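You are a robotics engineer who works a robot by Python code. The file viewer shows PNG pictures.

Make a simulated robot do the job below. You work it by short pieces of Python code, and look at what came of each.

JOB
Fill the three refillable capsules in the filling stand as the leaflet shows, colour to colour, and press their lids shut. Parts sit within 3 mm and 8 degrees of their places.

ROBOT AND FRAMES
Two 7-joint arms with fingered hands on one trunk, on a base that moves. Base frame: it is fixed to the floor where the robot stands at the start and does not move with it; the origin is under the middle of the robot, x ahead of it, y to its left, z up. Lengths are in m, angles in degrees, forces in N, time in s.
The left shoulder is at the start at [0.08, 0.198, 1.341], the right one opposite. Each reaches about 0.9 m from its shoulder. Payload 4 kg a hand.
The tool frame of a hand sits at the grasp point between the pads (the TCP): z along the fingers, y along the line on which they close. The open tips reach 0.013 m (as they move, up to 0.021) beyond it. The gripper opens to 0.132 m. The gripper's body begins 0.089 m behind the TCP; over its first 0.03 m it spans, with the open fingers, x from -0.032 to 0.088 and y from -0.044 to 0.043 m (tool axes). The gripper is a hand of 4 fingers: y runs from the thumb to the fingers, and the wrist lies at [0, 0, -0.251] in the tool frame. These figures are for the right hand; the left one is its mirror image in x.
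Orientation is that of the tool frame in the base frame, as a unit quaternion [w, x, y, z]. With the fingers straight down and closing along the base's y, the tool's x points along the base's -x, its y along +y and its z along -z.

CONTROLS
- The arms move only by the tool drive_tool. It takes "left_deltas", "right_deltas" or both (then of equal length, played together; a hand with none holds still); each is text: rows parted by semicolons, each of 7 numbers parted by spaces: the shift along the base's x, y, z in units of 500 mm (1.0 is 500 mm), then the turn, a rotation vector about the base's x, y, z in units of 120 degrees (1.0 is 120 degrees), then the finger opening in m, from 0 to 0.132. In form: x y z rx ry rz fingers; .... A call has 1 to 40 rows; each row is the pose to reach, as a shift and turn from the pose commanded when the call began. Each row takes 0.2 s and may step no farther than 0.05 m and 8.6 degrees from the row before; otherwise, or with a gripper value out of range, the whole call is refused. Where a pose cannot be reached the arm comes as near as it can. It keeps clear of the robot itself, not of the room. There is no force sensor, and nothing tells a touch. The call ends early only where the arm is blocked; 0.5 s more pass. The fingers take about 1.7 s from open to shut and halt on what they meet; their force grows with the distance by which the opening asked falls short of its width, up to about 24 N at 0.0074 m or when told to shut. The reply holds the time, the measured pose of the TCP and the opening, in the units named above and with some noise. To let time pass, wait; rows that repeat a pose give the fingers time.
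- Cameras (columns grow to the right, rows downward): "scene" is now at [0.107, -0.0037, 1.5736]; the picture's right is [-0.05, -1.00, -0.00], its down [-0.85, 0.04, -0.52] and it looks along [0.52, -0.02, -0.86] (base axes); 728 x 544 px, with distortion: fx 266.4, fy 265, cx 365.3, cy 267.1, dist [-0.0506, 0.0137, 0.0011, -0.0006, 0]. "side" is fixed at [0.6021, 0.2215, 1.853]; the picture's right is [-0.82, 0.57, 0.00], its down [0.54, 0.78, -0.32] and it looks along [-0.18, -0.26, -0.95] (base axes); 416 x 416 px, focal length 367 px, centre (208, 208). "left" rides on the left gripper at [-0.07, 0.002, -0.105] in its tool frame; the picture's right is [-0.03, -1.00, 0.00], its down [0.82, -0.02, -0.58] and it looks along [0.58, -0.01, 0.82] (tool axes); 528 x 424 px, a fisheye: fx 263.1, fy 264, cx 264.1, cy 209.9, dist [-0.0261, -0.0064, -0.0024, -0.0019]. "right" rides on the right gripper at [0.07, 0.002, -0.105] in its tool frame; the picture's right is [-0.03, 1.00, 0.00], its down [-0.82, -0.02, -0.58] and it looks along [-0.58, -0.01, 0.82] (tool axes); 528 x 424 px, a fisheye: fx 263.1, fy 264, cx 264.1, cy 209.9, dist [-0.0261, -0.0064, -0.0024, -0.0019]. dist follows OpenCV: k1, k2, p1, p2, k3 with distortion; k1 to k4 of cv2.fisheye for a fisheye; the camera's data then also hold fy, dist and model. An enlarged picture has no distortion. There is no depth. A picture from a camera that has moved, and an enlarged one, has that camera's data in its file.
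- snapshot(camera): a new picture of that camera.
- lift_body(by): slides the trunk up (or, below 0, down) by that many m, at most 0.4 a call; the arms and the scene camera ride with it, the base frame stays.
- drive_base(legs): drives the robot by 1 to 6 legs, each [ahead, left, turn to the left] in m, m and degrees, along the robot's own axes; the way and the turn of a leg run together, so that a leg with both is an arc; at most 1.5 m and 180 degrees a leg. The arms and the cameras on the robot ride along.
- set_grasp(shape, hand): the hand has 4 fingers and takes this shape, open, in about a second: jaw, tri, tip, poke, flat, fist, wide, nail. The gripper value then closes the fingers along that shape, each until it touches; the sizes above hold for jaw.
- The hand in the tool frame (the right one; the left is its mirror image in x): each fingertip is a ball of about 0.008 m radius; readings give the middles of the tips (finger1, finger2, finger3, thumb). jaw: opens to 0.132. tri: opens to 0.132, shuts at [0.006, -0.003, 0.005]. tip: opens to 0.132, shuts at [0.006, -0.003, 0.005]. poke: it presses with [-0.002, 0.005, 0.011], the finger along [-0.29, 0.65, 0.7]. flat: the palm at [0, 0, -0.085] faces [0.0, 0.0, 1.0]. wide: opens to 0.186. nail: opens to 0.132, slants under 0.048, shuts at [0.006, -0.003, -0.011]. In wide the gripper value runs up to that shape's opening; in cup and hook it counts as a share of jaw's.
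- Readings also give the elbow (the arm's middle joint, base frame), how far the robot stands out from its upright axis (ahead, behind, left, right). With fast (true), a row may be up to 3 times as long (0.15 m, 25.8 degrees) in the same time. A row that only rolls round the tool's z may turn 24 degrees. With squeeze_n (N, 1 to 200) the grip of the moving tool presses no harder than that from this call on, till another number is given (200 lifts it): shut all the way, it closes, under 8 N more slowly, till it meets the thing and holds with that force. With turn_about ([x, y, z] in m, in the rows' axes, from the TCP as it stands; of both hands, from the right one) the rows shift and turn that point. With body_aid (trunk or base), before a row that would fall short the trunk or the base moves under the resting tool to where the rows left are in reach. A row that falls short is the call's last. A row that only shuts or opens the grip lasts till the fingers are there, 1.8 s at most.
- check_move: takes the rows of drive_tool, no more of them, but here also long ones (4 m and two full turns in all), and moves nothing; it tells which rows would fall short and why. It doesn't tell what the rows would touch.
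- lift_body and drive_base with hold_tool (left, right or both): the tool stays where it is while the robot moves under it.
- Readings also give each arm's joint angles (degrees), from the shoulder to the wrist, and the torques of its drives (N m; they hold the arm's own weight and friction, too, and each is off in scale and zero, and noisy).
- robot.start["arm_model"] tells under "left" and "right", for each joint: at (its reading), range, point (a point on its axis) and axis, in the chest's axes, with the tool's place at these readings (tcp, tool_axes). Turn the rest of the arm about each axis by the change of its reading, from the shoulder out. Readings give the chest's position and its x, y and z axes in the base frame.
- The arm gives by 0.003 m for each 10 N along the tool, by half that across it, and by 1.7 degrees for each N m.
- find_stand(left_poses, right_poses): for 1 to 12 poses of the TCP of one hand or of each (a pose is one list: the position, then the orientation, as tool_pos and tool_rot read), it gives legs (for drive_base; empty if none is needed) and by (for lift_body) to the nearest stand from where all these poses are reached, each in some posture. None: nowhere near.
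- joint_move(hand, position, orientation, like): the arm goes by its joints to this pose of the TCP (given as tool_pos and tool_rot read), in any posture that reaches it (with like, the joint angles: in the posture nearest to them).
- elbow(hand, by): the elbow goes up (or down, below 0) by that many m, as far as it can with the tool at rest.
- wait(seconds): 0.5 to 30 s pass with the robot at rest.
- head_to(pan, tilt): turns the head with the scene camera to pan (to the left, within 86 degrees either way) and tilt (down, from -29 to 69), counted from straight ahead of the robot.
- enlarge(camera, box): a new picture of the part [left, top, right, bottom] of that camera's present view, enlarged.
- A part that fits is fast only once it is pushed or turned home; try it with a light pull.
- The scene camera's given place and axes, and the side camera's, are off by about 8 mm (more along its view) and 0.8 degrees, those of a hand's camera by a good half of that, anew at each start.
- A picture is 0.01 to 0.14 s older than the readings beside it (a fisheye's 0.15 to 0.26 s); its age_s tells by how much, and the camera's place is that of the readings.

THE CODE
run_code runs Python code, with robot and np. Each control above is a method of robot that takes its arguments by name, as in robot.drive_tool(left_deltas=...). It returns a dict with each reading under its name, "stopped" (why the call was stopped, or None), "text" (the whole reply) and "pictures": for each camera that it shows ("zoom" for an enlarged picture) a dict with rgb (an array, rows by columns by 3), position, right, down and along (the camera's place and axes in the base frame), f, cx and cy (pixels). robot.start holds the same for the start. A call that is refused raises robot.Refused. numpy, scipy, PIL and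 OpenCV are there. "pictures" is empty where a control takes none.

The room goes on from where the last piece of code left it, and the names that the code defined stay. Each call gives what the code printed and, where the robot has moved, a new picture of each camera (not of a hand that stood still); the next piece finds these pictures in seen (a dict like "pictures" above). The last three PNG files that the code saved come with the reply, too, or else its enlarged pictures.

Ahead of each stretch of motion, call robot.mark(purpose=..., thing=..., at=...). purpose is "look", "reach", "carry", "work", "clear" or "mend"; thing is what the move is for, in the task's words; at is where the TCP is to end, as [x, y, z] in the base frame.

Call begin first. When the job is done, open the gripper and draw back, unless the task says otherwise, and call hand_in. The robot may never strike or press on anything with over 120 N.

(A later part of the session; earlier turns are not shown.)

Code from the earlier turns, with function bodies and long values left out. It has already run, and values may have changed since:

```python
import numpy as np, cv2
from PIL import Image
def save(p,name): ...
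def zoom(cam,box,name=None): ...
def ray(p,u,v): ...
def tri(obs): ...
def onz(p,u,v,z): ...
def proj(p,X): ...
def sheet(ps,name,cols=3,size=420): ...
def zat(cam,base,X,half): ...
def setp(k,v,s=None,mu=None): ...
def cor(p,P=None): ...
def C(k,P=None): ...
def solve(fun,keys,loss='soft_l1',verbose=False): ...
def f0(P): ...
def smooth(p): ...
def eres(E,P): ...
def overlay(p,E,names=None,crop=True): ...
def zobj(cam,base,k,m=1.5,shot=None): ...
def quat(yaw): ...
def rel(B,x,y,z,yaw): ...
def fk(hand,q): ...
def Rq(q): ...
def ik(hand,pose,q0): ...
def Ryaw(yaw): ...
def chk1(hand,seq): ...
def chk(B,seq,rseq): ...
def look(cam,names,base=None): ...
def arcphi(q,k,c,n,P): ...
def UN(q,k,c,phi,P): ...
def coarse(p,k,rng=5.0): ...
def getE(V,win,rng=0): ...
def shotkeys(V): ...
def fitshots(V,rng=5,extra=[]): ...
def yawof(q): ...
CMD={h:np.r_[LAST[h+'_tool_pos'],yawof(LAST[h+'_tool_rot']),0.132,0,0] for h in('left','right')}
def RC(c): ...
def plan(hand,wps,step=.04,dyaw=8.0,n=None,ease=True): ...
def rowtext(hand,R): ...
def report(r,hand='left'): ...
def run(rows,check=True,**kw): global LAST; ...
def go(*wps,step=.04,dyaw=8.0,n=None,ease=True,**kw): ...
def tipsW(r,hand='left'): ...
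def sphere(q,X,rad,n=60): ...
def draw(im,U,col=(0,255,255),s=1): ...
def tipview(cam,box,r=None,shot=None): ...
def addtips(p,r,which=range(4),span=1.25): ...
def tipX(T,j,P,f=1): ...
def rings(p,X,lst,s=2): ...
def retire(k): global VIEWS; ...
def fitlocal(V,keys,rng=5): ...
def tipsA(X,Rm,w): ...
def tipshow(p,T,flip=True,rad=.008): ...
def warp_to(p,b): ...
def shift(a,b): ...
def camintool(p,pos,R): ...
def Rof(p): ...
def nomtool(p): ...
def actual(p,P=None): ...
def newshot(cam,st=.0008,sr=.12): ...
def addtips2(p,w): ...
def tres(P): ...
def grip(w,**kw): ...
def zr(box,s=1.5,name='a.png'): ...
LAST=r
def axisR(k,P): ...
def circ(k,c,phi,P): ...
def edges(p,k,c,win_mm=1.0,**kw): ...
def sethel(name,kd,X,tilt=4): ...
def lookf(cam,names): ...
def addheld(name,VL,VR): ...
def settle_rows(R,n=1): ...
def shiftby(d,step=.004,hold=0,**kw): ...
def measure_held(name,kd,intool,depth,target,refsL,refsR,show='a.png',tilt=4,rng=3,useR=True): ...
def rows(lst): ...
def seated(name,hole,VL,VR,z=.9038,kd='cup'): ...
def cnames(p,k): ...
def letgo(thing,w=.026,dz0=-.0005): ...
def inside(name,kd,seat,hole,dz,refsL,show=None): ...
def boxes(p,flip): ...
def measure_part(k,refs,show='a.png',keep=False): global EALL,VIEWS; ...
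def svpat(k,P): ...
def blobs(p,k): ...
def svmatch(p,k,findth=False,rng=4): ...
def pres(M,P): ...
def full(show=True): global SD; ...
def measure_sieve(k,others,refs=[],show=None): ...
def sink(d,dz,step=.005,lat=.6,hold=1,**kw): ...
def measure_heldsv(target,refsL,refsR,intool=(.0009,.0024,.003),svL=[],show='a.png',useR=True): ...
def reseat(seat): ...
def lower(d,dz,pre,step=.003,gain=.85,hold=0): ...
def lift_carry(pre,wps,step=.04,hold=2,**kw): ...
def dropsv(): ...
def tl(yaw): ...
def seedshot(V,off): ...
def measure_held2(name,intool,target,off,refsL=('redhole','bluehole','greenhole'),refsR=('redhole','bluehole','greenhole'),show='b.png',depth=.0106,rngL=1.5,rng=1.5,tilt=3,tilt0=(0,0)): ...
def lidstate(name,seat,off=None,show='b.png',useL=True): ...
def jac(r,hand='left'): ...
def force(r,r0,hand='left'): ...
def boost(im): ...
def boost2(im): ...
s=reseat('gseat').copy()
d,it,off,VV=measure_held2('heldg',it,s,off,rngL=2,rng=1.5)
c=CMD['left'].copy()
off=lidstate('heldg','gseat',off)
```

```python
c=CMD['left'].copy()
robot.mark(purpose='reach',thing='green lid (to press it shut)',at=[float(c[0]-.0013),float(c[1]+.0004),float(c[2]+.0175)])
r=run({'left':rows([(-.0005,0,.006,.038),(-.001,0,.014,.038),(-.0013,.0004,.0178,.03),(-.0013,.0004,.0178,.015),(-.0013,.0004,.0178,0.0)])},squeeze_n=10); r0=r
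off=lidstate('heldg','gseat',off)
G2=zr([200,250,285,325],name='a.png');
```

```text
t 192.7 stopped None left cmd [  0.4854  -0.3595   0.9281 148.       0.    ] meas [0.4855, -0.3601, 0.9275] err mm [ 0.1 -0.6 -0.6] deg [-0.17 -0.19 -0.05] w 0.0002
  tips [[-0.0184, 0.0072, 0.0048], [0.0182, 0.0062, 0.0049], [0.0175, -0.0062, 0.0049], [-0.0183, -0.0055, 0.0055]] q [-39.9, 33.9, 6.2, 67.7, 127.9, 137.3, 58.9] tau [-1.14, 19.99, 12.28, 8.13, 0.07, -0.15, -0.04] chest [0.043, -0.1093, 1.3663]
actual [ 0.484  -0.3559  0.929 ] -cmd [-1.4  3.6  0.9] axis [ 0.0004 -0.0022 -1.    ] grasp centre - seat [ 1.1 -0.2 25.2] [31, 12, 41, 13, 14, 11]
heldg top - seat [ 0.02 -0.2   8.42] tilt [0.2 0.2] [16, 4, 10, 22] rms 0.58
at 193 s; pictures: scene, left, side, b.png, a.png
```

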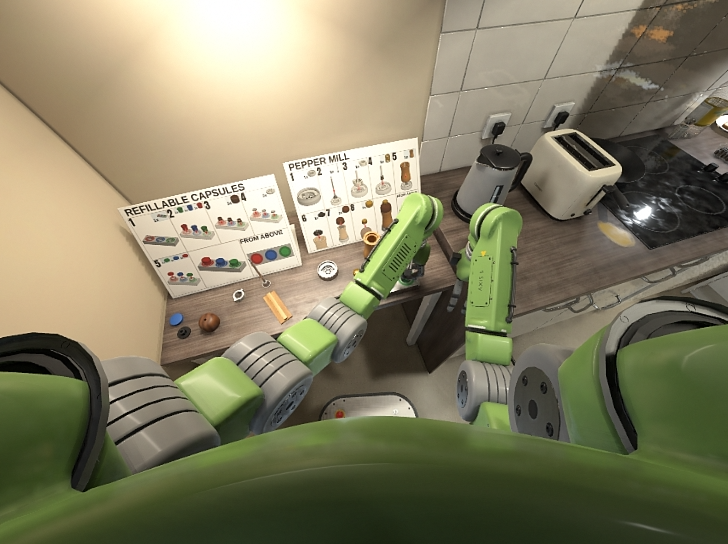

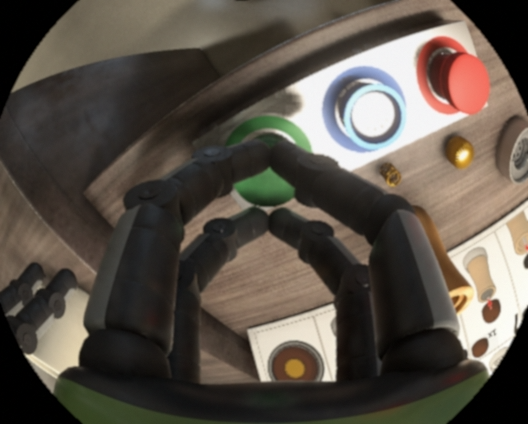

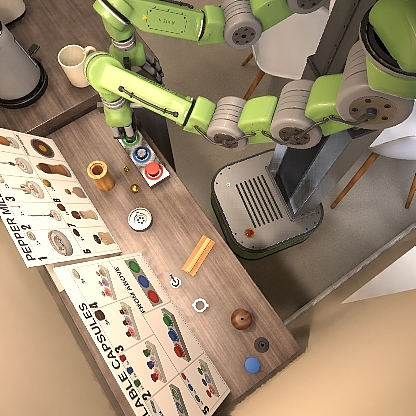

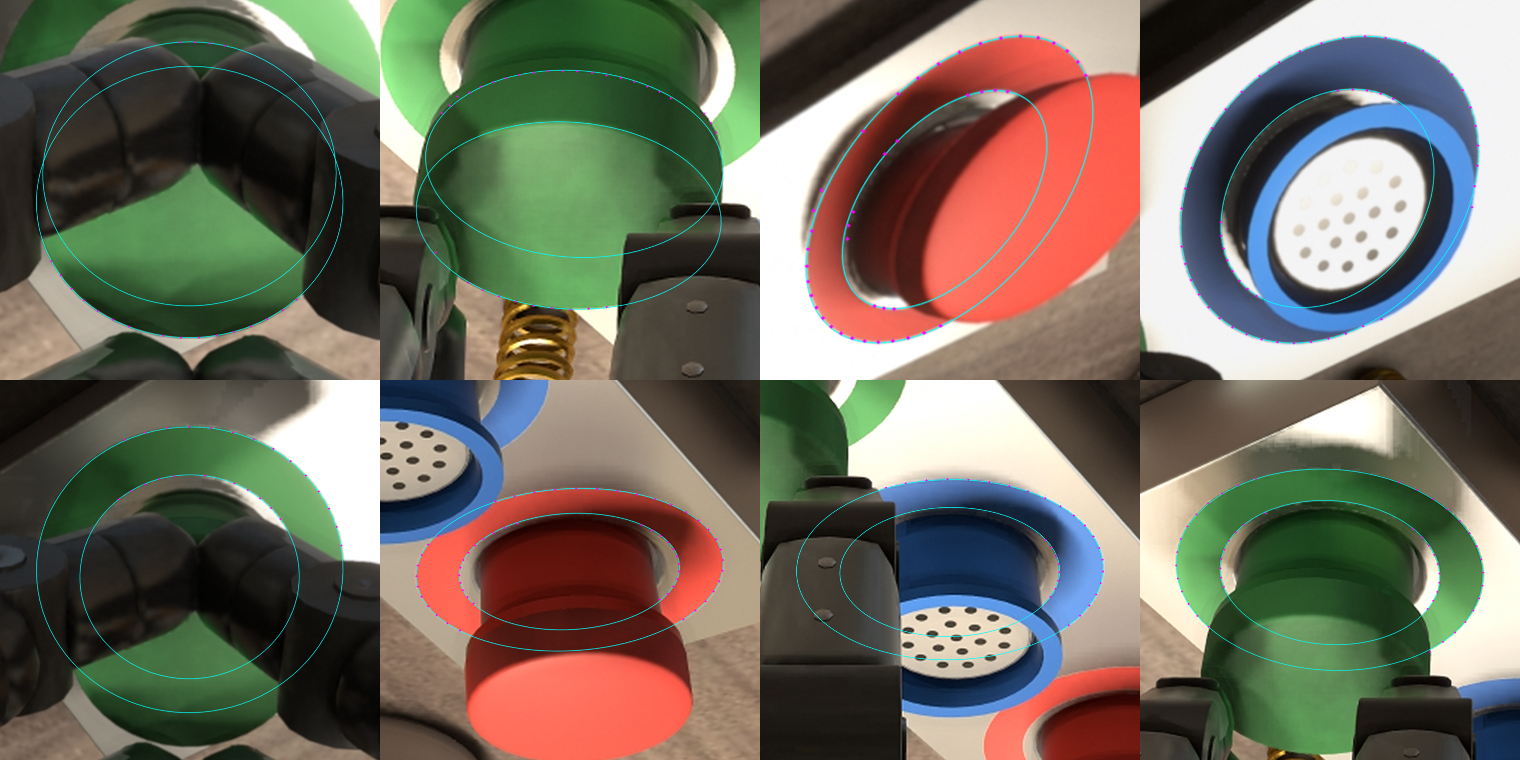

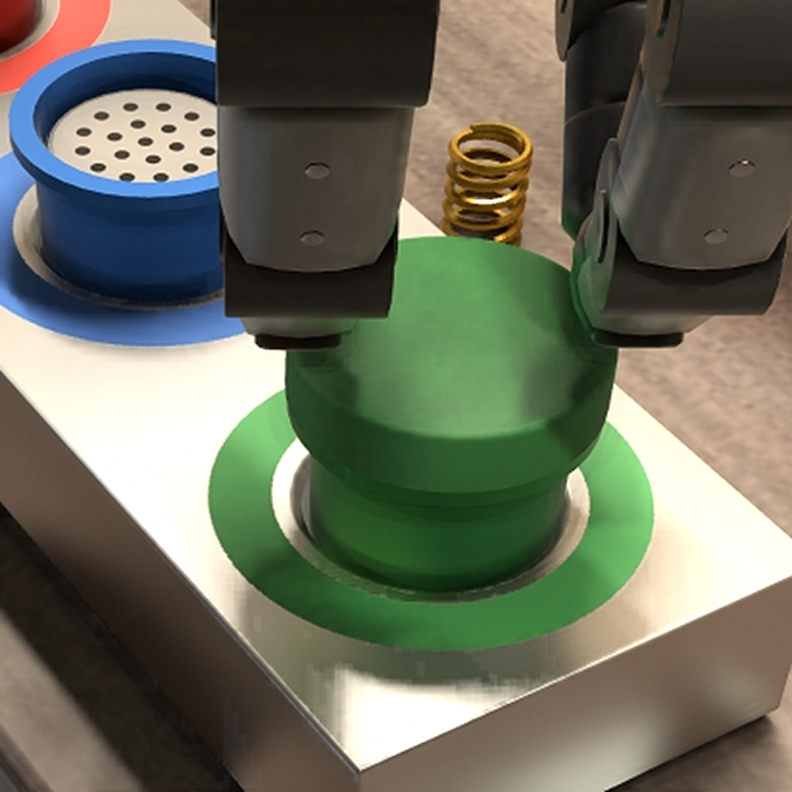

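```python
c=CMD['left'].copy()
robot.mark(purpose='work',thing='press green lid shut',at=[float(c[0]-.0009),float(c[1]+.0004),float(c[2]-.0195)])
r=run({'left':rows([(-.0009,.0004,-z,0) for z in (.003,.006,.0095,.013,.0165,.0195)])}); force(r,r0)
G3=zr([200,250,285,325],name='a.png');
```

```text
t 194.4 stopped None left cmd [  0.4845  -0.3591   0.9086 148.       0.    ] meas [0.484, -0.3579, 0.9239] err mm [-0.5  1.2 15.3] deg [-0.46 -0.35 -0.05] w 0.0002
  tips [[-0.0184, 0.0072, 0.0048], [0.0183, 0.0051, 0.0049], [0.0168, -0.0054, 0.0049], [-0.0181, -0.0046, 0.005]] q [-40.0, 34.5, 5.0, 66.9, 129.9, 134.5, 61.1] tau [-2.65, 8.08, 2.29, 0.97, 0.57, -0.57, -0.05] chest [0.0397, -0.1062, 1.367]
Jz [ 0.0002  0.5348  0.4396  0.3048 -0.0004 -0.0014 -0.    ] F (chest axes) [  3.1  -6.1 -27.4] Fz only -22.6
at 194 s; pictures: scene, left, side, a.png
```

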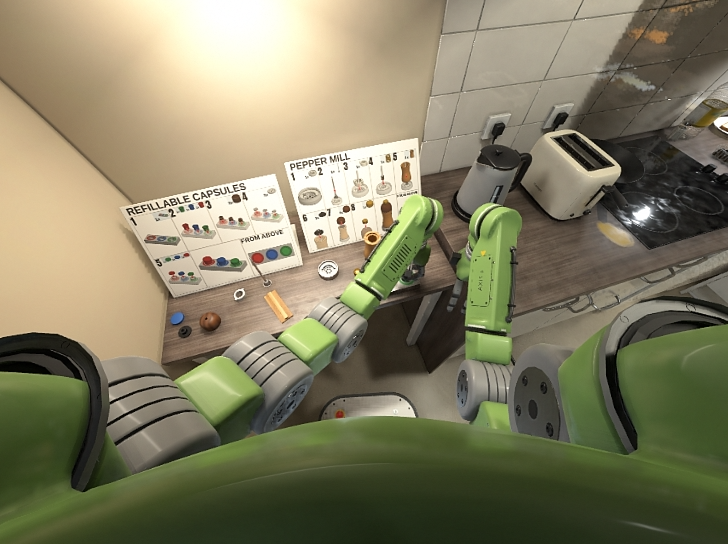

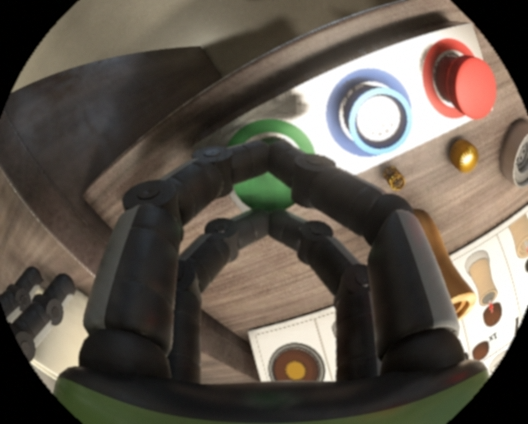

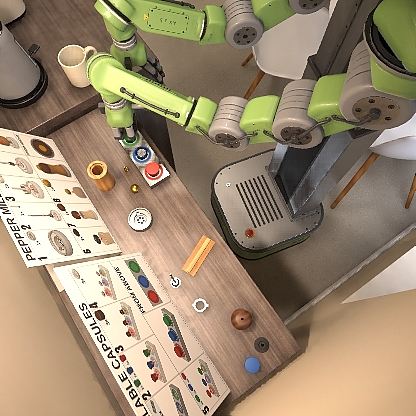

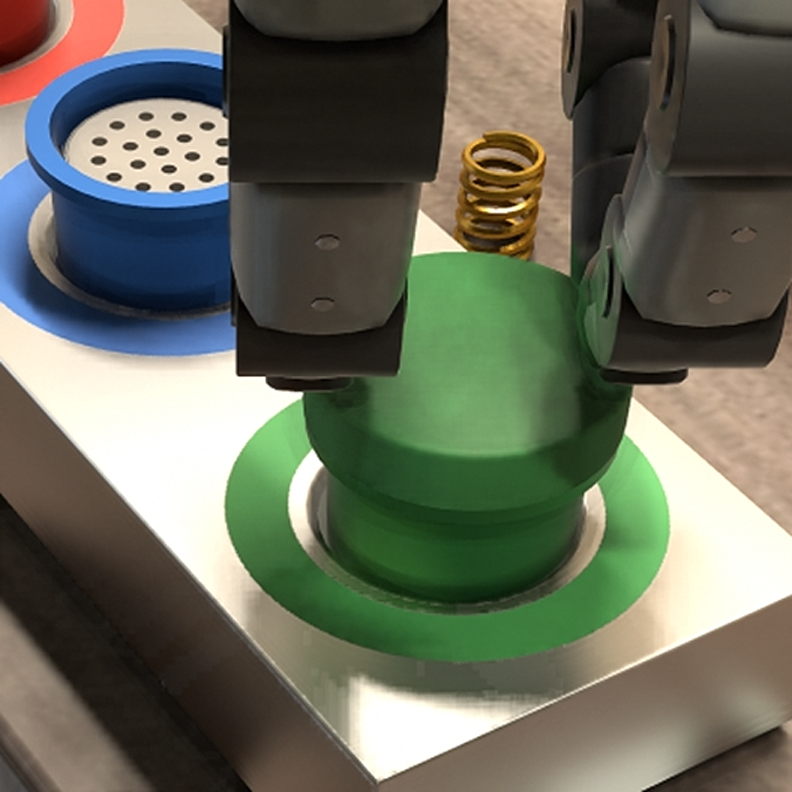

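```python
r=run({'left':rows([(0,0,-.003,0)])}); force(r,r0)
c=CMD['left'].copy()
robot.mark(purpose='reach',thing='green lid (light pull to try it)',at=[float(c[0]+.0005),float(c[1]-.0004),.9158])
zz=lambda z: z-c[2]
r=run({'left':rows([(0,0,zz(.914),0),(0,0,zz(.922),0),(0,0,zz(.927),.005),(0,0,zz(.927),.02),(.0005,-.0004,zz(.926),.034),(.0005,-.0004,zz(.921),.034),(.0005,-.0004,zz(.9158),.034),(.0005,-.0004,zz(.9158),.034)])})
off=lidstate('heldg','gseat',off)
G4=zr([200,250,285,325],name='a.png');
```

```text
t 194.9 stopped None left cmd [  0.4845  -0.3591   0.9056 148.       0.    ] meas [0.4839, -0.358, 0.9238] err mm [-0.6  1.1 18.2] deg [-0.6  -0.42 -0.05] w 0.0002
  tips [[-0.0184, 0.0072, 0.0048], [0.0183, 0.0051, 0.0049], [0.0168, -0.0054, 0.0049], [-0.0181, -0.0046, 0.005]] q [-40.0, 34.7, 4.9, 66.8, 130.2, 134.1, 61.4] tau [-3.17, 5.93, -0.08, -0.75, 1.07, -0.67, 0.05] chest [0.0388, -0.104, 1.3662]
Jz [ 0.0002  0.5365  0.4407  0.3058 -0.0003 -0.0019 -0.    ] F (chest axes) [  4.9  -9.2 -34.6] Fz only -27.3
t 197.0 stopped None left cmd [  0.485   -0.3595   0.9158 148.       0.034 ] meas [0.4848, -0.3587, 0.9179] err mm [-0.2  0.8  2.1] deg [-0.03 -0.11 -0.27] w 0.035
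  tips [[-0.0169, 0.0249, 0.005], [0.018, 0.0257, 0.0057], [0.018, -0.0252, 0.0053], [-0.0182, -0.0253, 0.0045]] q [-40.0, 34.0, 5.1, 67.0, 130.0, 134.4, 61.1] tau [-1.11, 19.31, 12.46, 8.66, 0.08, -0.21, 0.04] chest [0.0435, -0.1085, 1.366]
actual [ 0.4834 -0.3561  0.9214] -cmd [-1.5  3.4  5.6] axis [-0.0005 -0.0016 -1.    ] grasp centre - seat [ 0.6 -0.4 17.6] [31, 17, 34, 12, 20, 22]
heldg top - seat [ 0.03 -0.02  8.5 ] tilt [-0.2 -0.2] [23, 17, 12, 15] rms 0.47
at 197 s; pictures: scene, left, side, b.png, a.png
```

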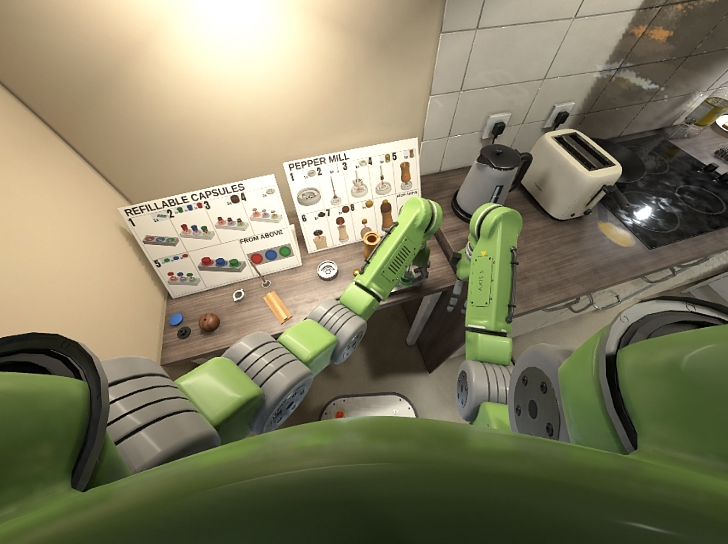

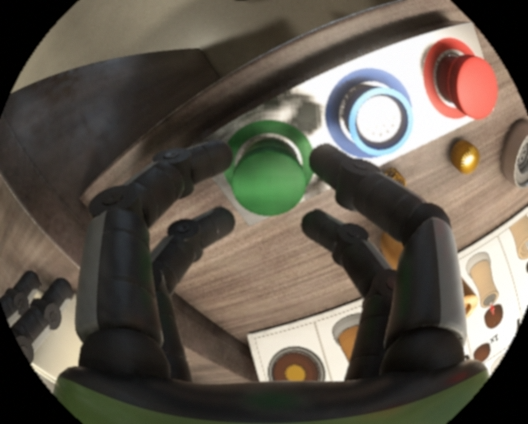

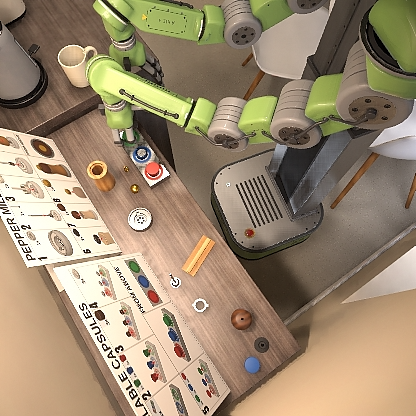

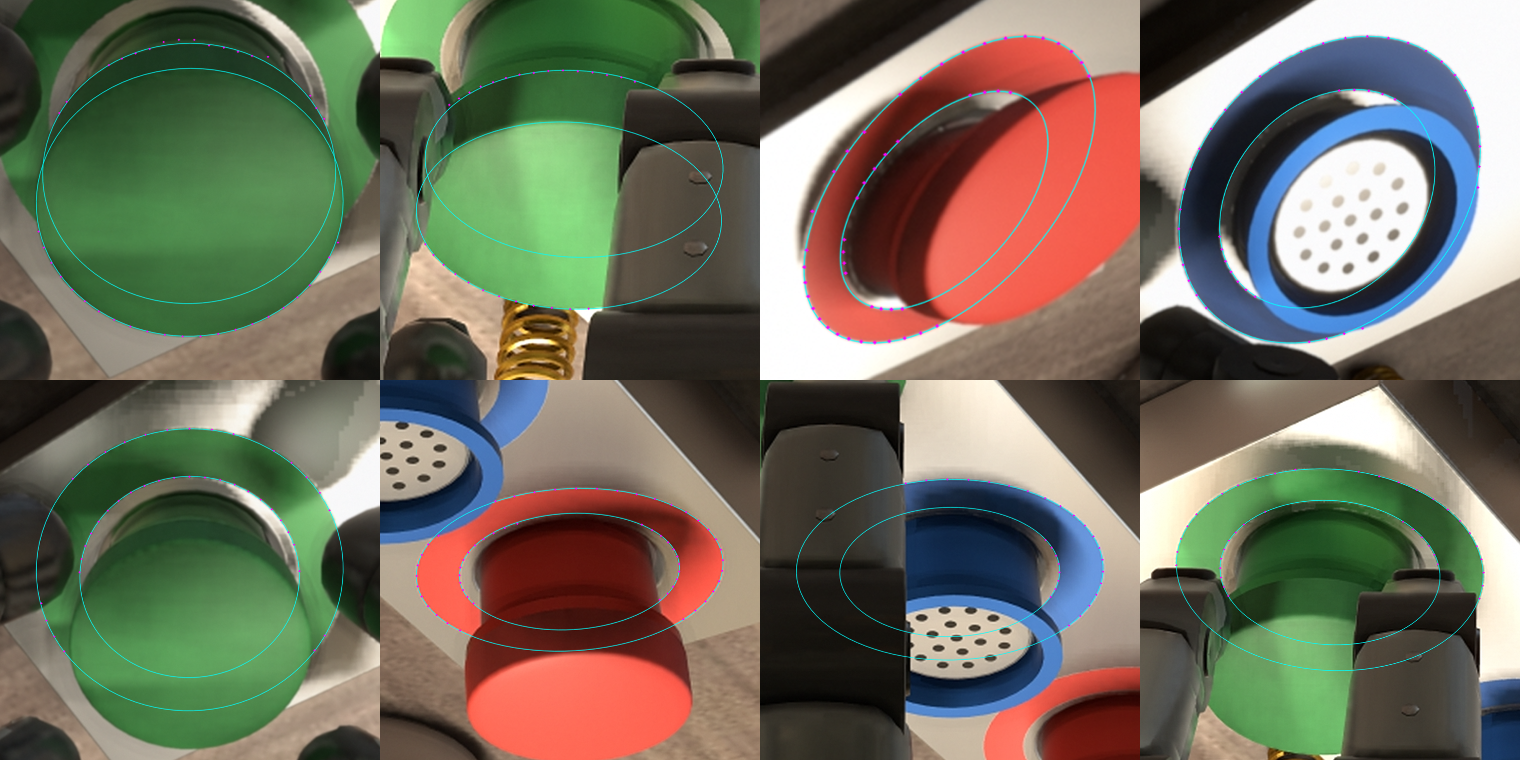

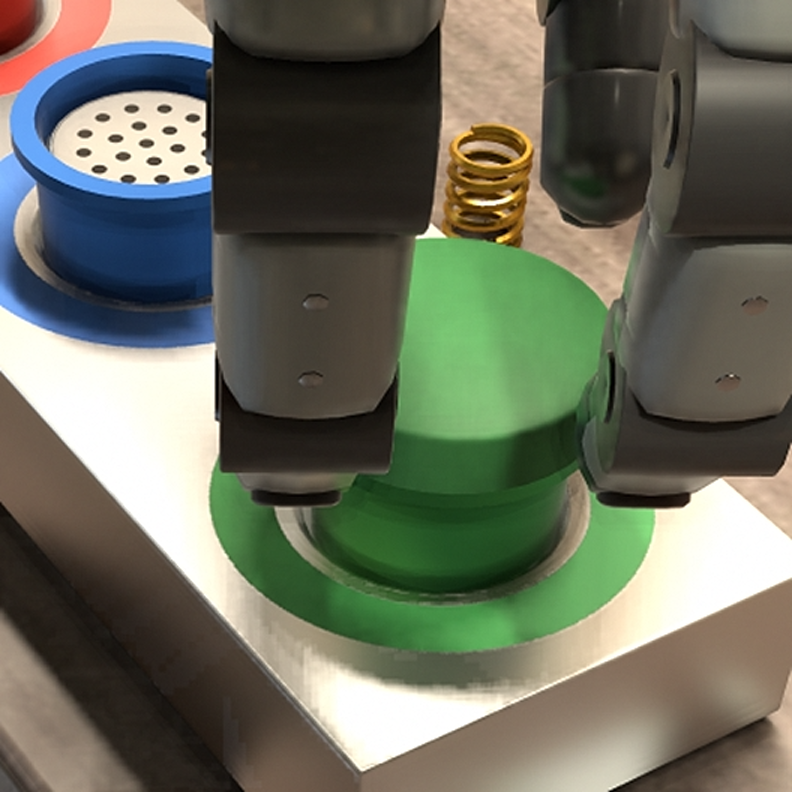

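```python
c=CMD['left'].copy()
robot.mark(purpose='work',thing='light pull on the green lid',at=[float(c[0]),float(c[1]),float(c[2]+.001)])
r=run({'left':rows([(0,0,-.002,.029),(0,0,-.002,.024),(0,0,-.002,.019)])},squeeze_n=6)
off=lidstate('heldg','gseat',off,show=None)
G5=zr([200,250,285,325],name=None)
def boostg(im): 
    a=im[380:640,280:640].astype(float); return cv2.resize(np.uint8(np.clip(255*(a/230)**.7,0,255)),None,fx=1.45,fy=1.45,interpolation=cv2.INTER_CUBIC)
Image.fromarray(np.hstack([boostg(G4),boostg(G5)])).save('a.png')
```

```text
t 198.5 stopped None left cmd [  0.485   -0.3595   0.9138 148.       0.019 ] meas [0.4848, -0.3594, 0.9159] err mm [-0.2  0.1  2.1] deg [-0.06 -0.22 -0.27] w 0.0209
  tips [[-0.0185, 0.0155, 0.0042], [0.0173, 0.0149, 0.0045], [0.0176, -0.0163, 0.0038], [-0.0194, -0.0163, 0.0046]] q [-40.0, 34.0, 4.9, 67.0, 130.4, 133.8, 61.5] tau [-1.3, 19.51, 12.3, 8.54, -0.03, -0.11, -0.04] chest [0.0433, -0.1085, 1.366]
actual [ 0.4832 -0.3562  0.9161] -cmd [-1.8  3.3  2.3] axis [-0.0025 -0.0031 -1.    ] grasp centre - seat [ 0.3 -0.5 12.4] [31, 22, 35, 12, 15, 12]
heldg top - seat [0.16 0.66 8.7 ] tilt [-0.3  1. ] [18, 11, 12, 13] rms 0.78
at 198 s; pictures: scene, left, side, a.png
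```

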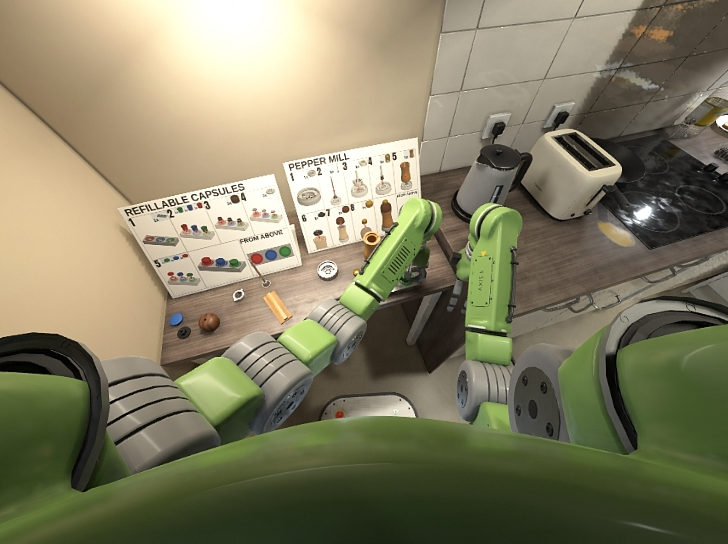

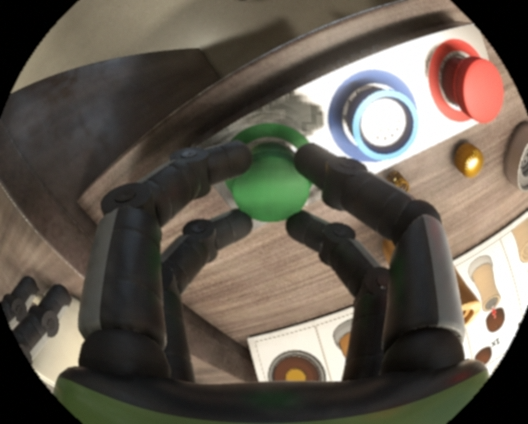

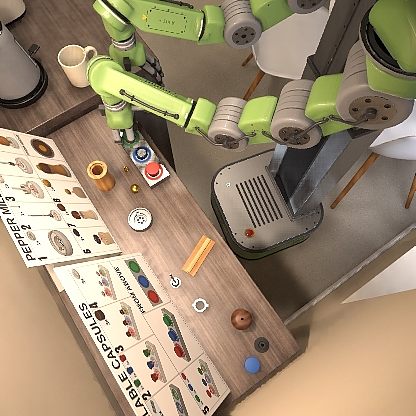

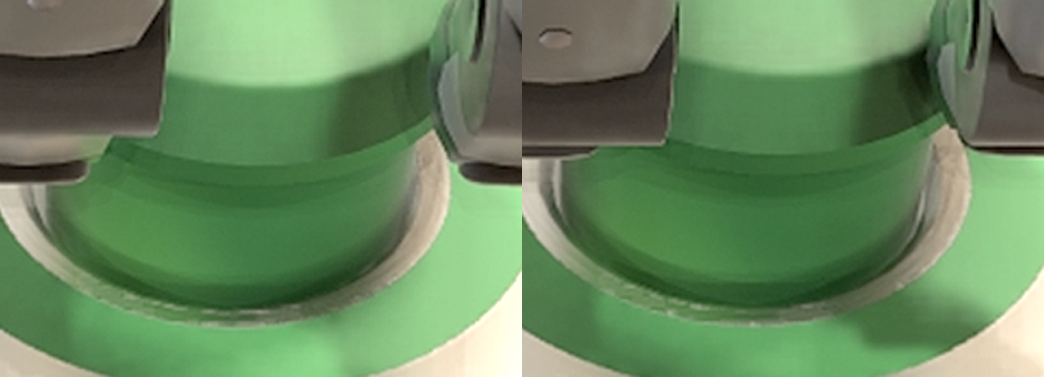

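```python
r=run({'left':rows([(0,0,.002,.019),(0,0,.002,.019)])})
G6=zr([200,250,285,325],name=None)
Image.fromarray(np.hstack([boostg(G4),boostg(G5),boostg(G6)])).save('a.png')
VL=lookf('left',['redhole','bluehole','greenhole']); seedshot(VL,off); EL=fitlocal(VL,shotkeys(VL),1.5); print(actual(VL[0][0])[0])
```

```text
t 199.1 stopped None left cmd [  0.485   -0.3595   0.9158 148.       0.019 ] meas [0.4847, -0.3582, 0.9163] err mm [-0.3  1.3  0.5] deg [-0.06 -0.22 -0.27] w 0.0222
  tips [[-0.0185, 0.0155, 0.0042], [0.0173, 0.0149, 0.0045], [0.0176, -0.0163, 0.0038], [-0.0195, -0.0161, 0.0045]] q [-39.9, 33.8, 5.1, 67.2, 130.1, 134.3, 61.0] tau [-0.98, 20.31, 12.07, 8.5, 0.05, -0.14, 0.02] chest [0.0434, -0.1086, 1.366]
[ 0.4834 -0.3553  0.9175]
at 199 s; pictures: scene, side, a.png
```

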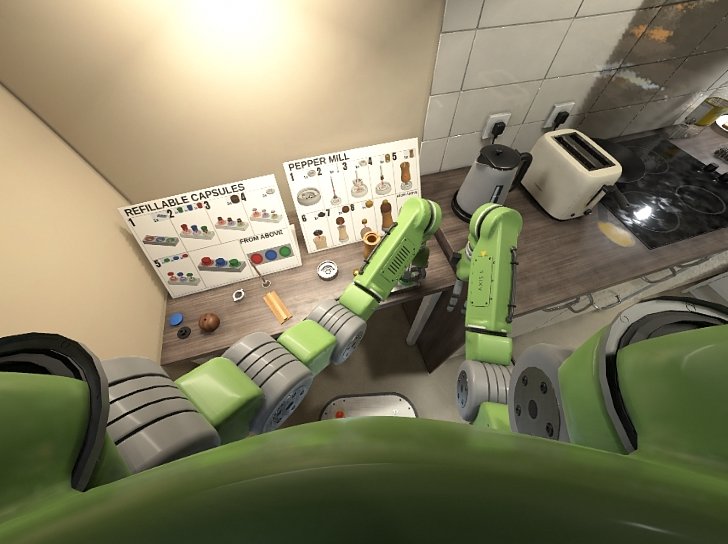

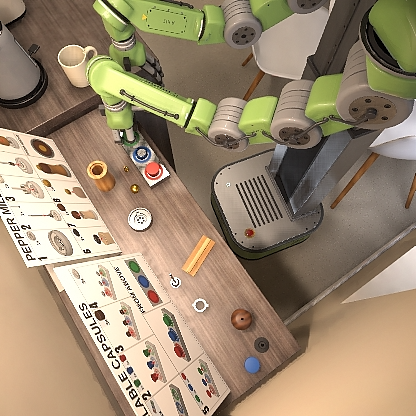

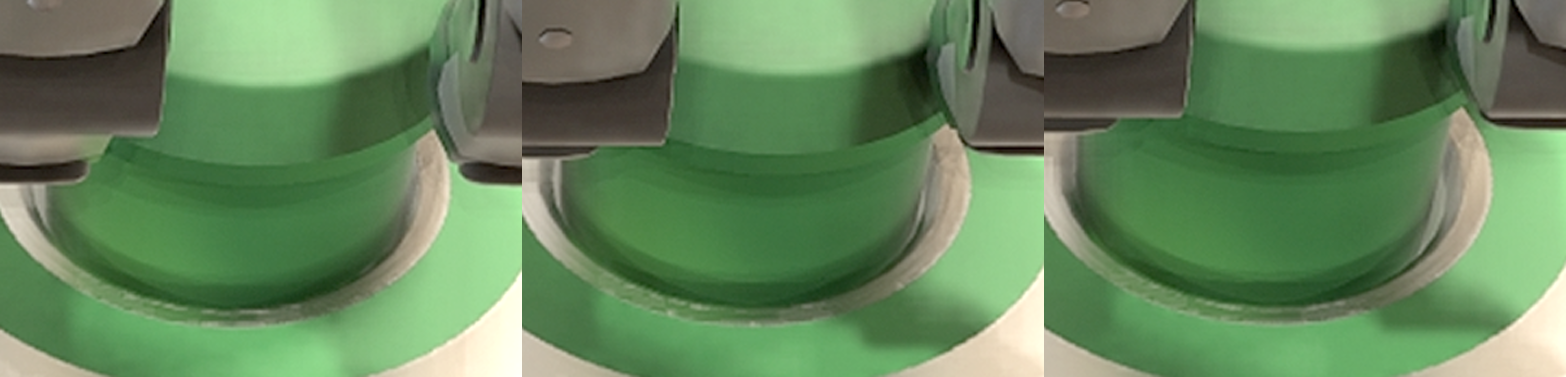

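```python
a=zoom('side',[70,40,170,160]); b=zoom('side',[100,20,190,110]); c_=zoom('scene',[385,190,465,300]); e=zoom('scene',[430,195,540,320]); f_=zoom('side',[225,315,295,385]); g_=zoom('scene',[150,285,230,365])
sheet([a,b,c_,e,f_,g_],'a.png',3,520)
Zs=dict(a=a,b=b,c=c_,e=e,f=f_,g=g_); print({k:v['rgb'].shape for k,v in Zs.items()})
```

```text
{'a': (416, 416, 3), 'b': (416, 416, 3), 'c': (543, 728, 3), 'e': (543, 728, 3), 'f': (416, 416, 3), 'g': (543, 728, 3)}
at 199 s; pictures: a.png
```

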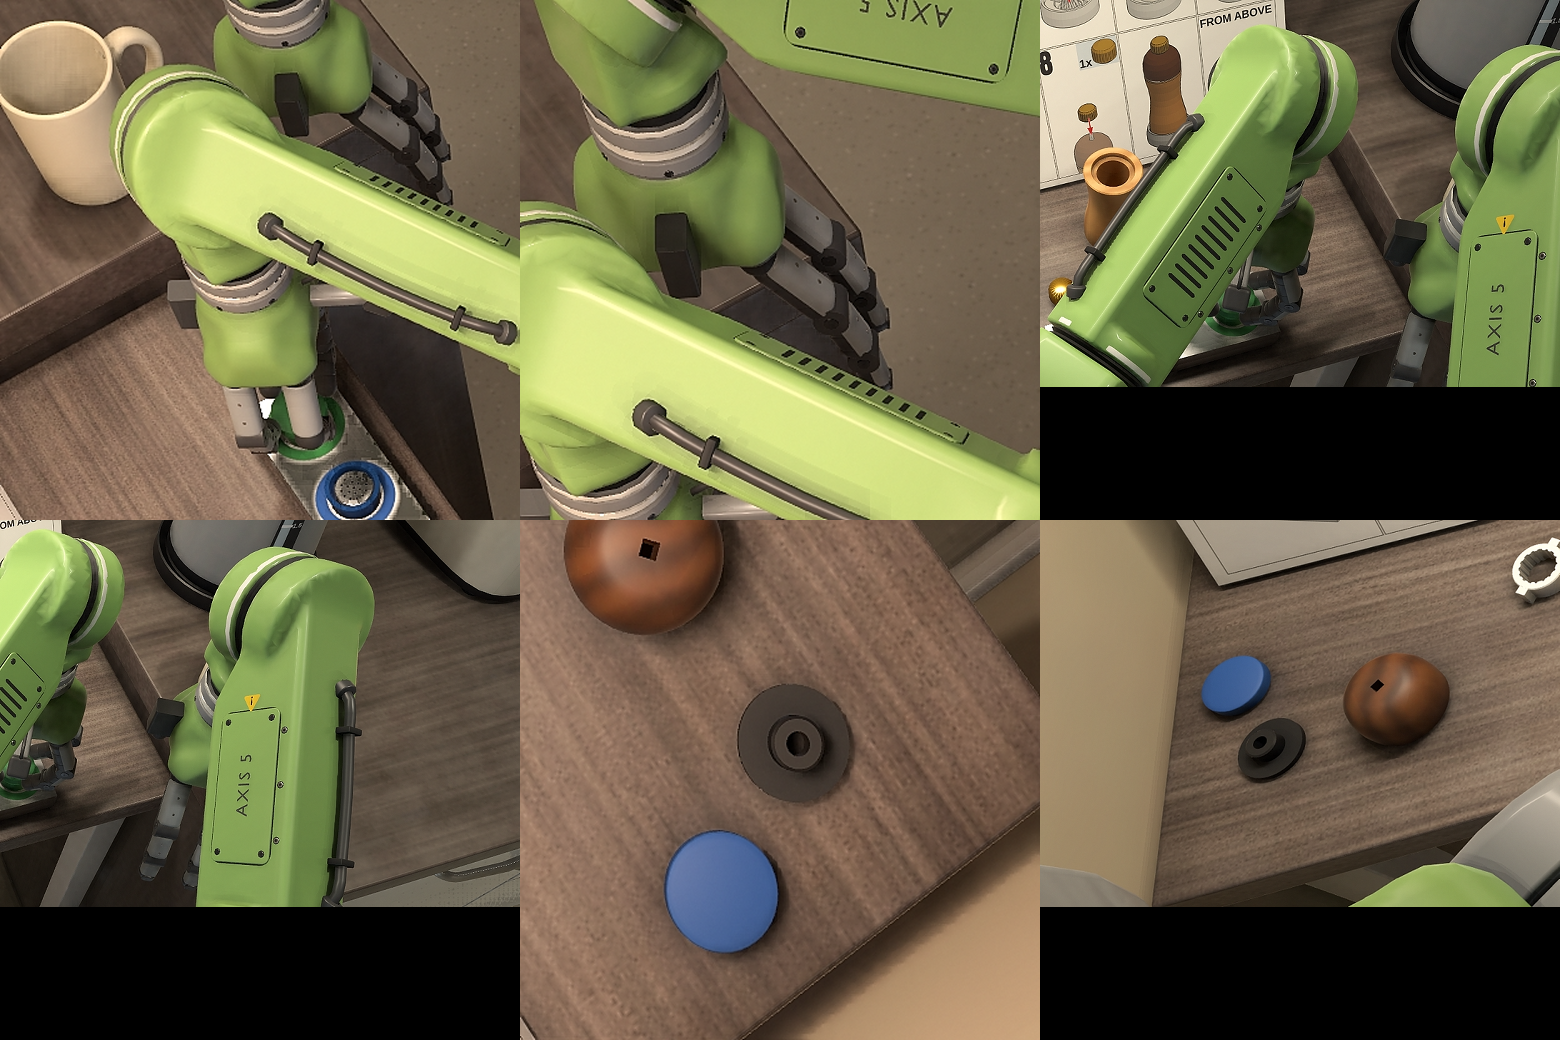

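```python
a=zoom('side',[90,70,160,140]); a['cam']='side'; q=cor(a)
X=np.array([0.4834,-0.3553,0.9175]); Rm=RC(CMD['left']).as_matrix()
im=cv2.resize(a['rgb'],None,fx=3,fy=3,interpolation=cv2.INTER_CUBIC)
def pt(P,col,t=''):
    u=proj(q,P)[0]*3; cv2.circle(im,(int(u[0]),int(u[1])),4,col,-1)
    if t: cv2.putText(im,t,(int(u[0])+6,int(u[1])),0,.5,col,1,cv2.LINE_AA)
for z in (0,-.05,-.1,-.15,-.2,-.25):
    pt(X+Rm@[0,0,z],(255,0,0),'%d'%(z*1000))
for z in (-.12,-.15,-.18):
    for x in (.03,.05,.07): pt(X+Rm@[x,0,z],(0,255,255),'%d,%d'%(x*1000,z*1000))
pt(X+Rm@[-.07,.002,-.105],(255,255,0),'cam')
Image.fromarray(im).save('a.png')
```

```text
at 199 s; pictures: a.png
```

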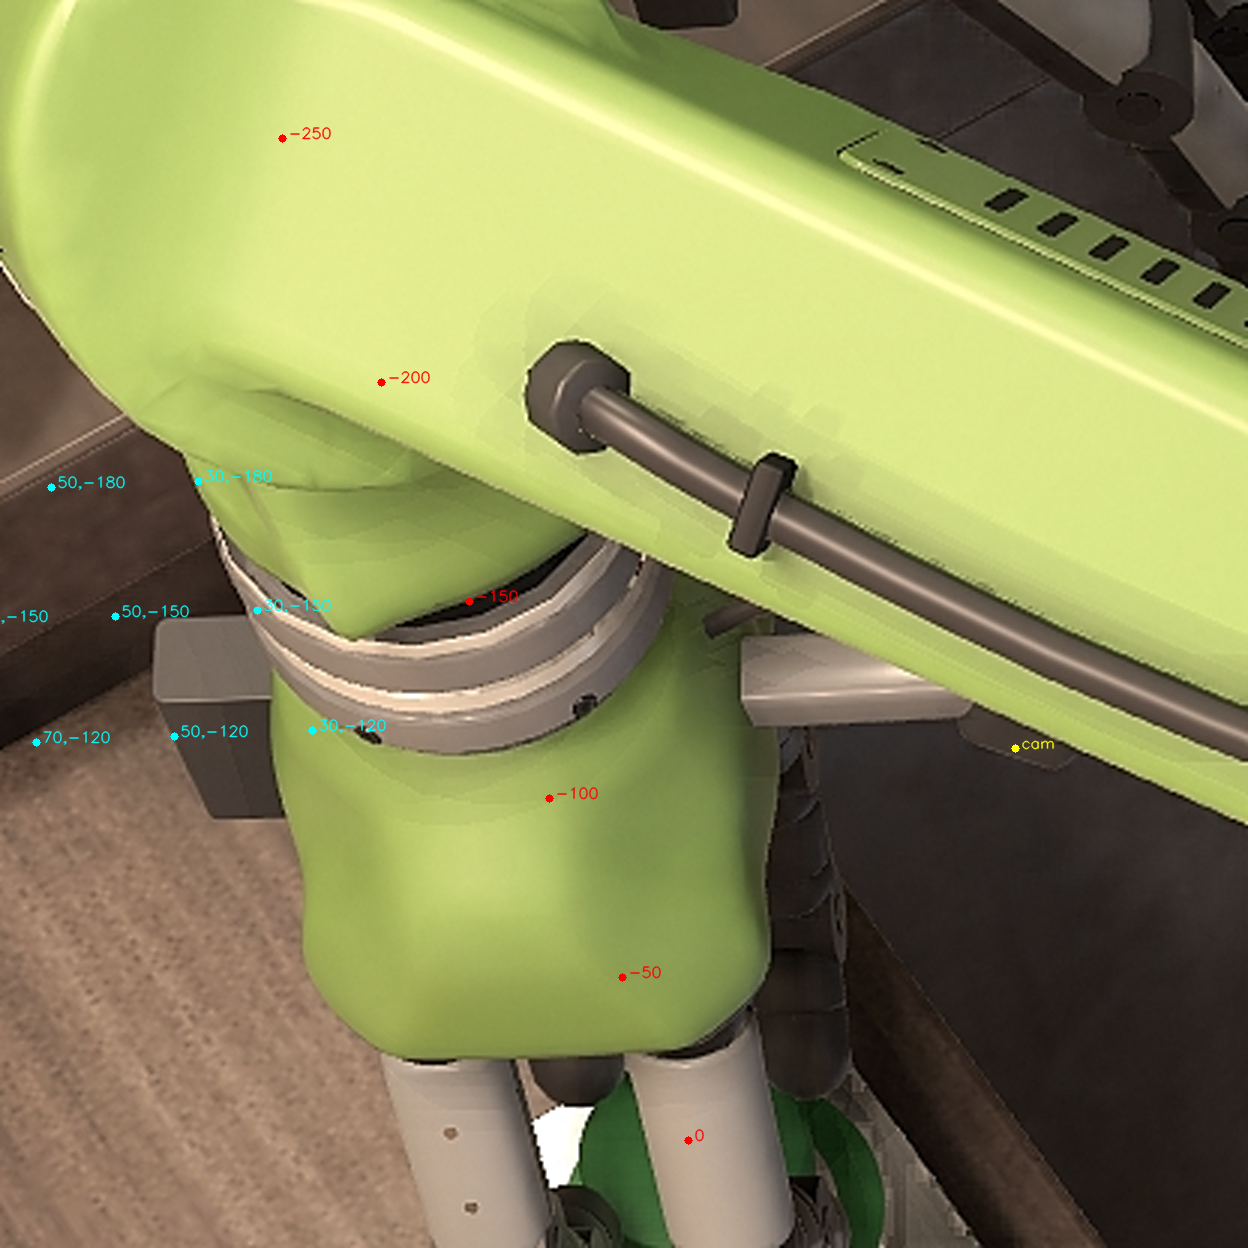

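```python
rr=LAST; XR=np.array(rr['right_tool_pos']); RR=Rq(rr['right_tool_rot']).as_matrix()
b=zoom('side',[105,40,155,90]); b['cam']='side'; e=zoom('scene',[445,235,495,285]); e['cam']='scene'
ims=[]
for p in (b,e):
    q=cor(p); s_=760/p['rgb'].shape[0]; im=cv2.resize(p['rgb'],None,fx=s_,fy=s_,interpolation=cv2.INTER_CUBIC)
    for z in (-.10,-.12,-.14):
        for x in (-.03,-.05):
            u=proj(q,XR+RR@[x,0,z])[0]*s_; cv2.circle(im,(int(u[0]),int(u[1])),3,(0,255,255),-1); cv2.putText(im,'%d,%d'%(x*1000,z*1000),(int(u[0])+5,int(u[1])),0,.45,(0,255,255),1,cv2.LINE_AA)
    ims.append(im[:, :800] if im.shape[1]<=800 else im[:, (im.shape[1]-800)//2:(im.shape[1]+800)//2])
Image.fromarray(np.hstack(ims)).save('a.png')
w1=zoom('side',[235,300,335,400]); w1['cam']='side'; w2=zoom('scene',[130,260,230,400]); w2['cam']='scene'
ims=[]
for p in (w1,w2):
    q=cor(p); s_=760/p['rgb'].shape[0]; im=cv2.resize(p['rgb'],None,fx=s_,fy=s_,interpolation=cv2.INTER_CUBIC)
    for y,col in ((.392,(0,255,255)),(.41,(255,0,255))):
        for x in np.arange(.42,.70,.02):
            u=proj(q,[x,y,.8619])[0]*s_; cv2.circle(im,(int(u[0]),int(u[1])),2,col,-1)
    ims.append(im)
Image.fromarray(np.hstack(ims)).save('b.png')
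```

```text
at 199 s; pictures: a.png, b.png
```

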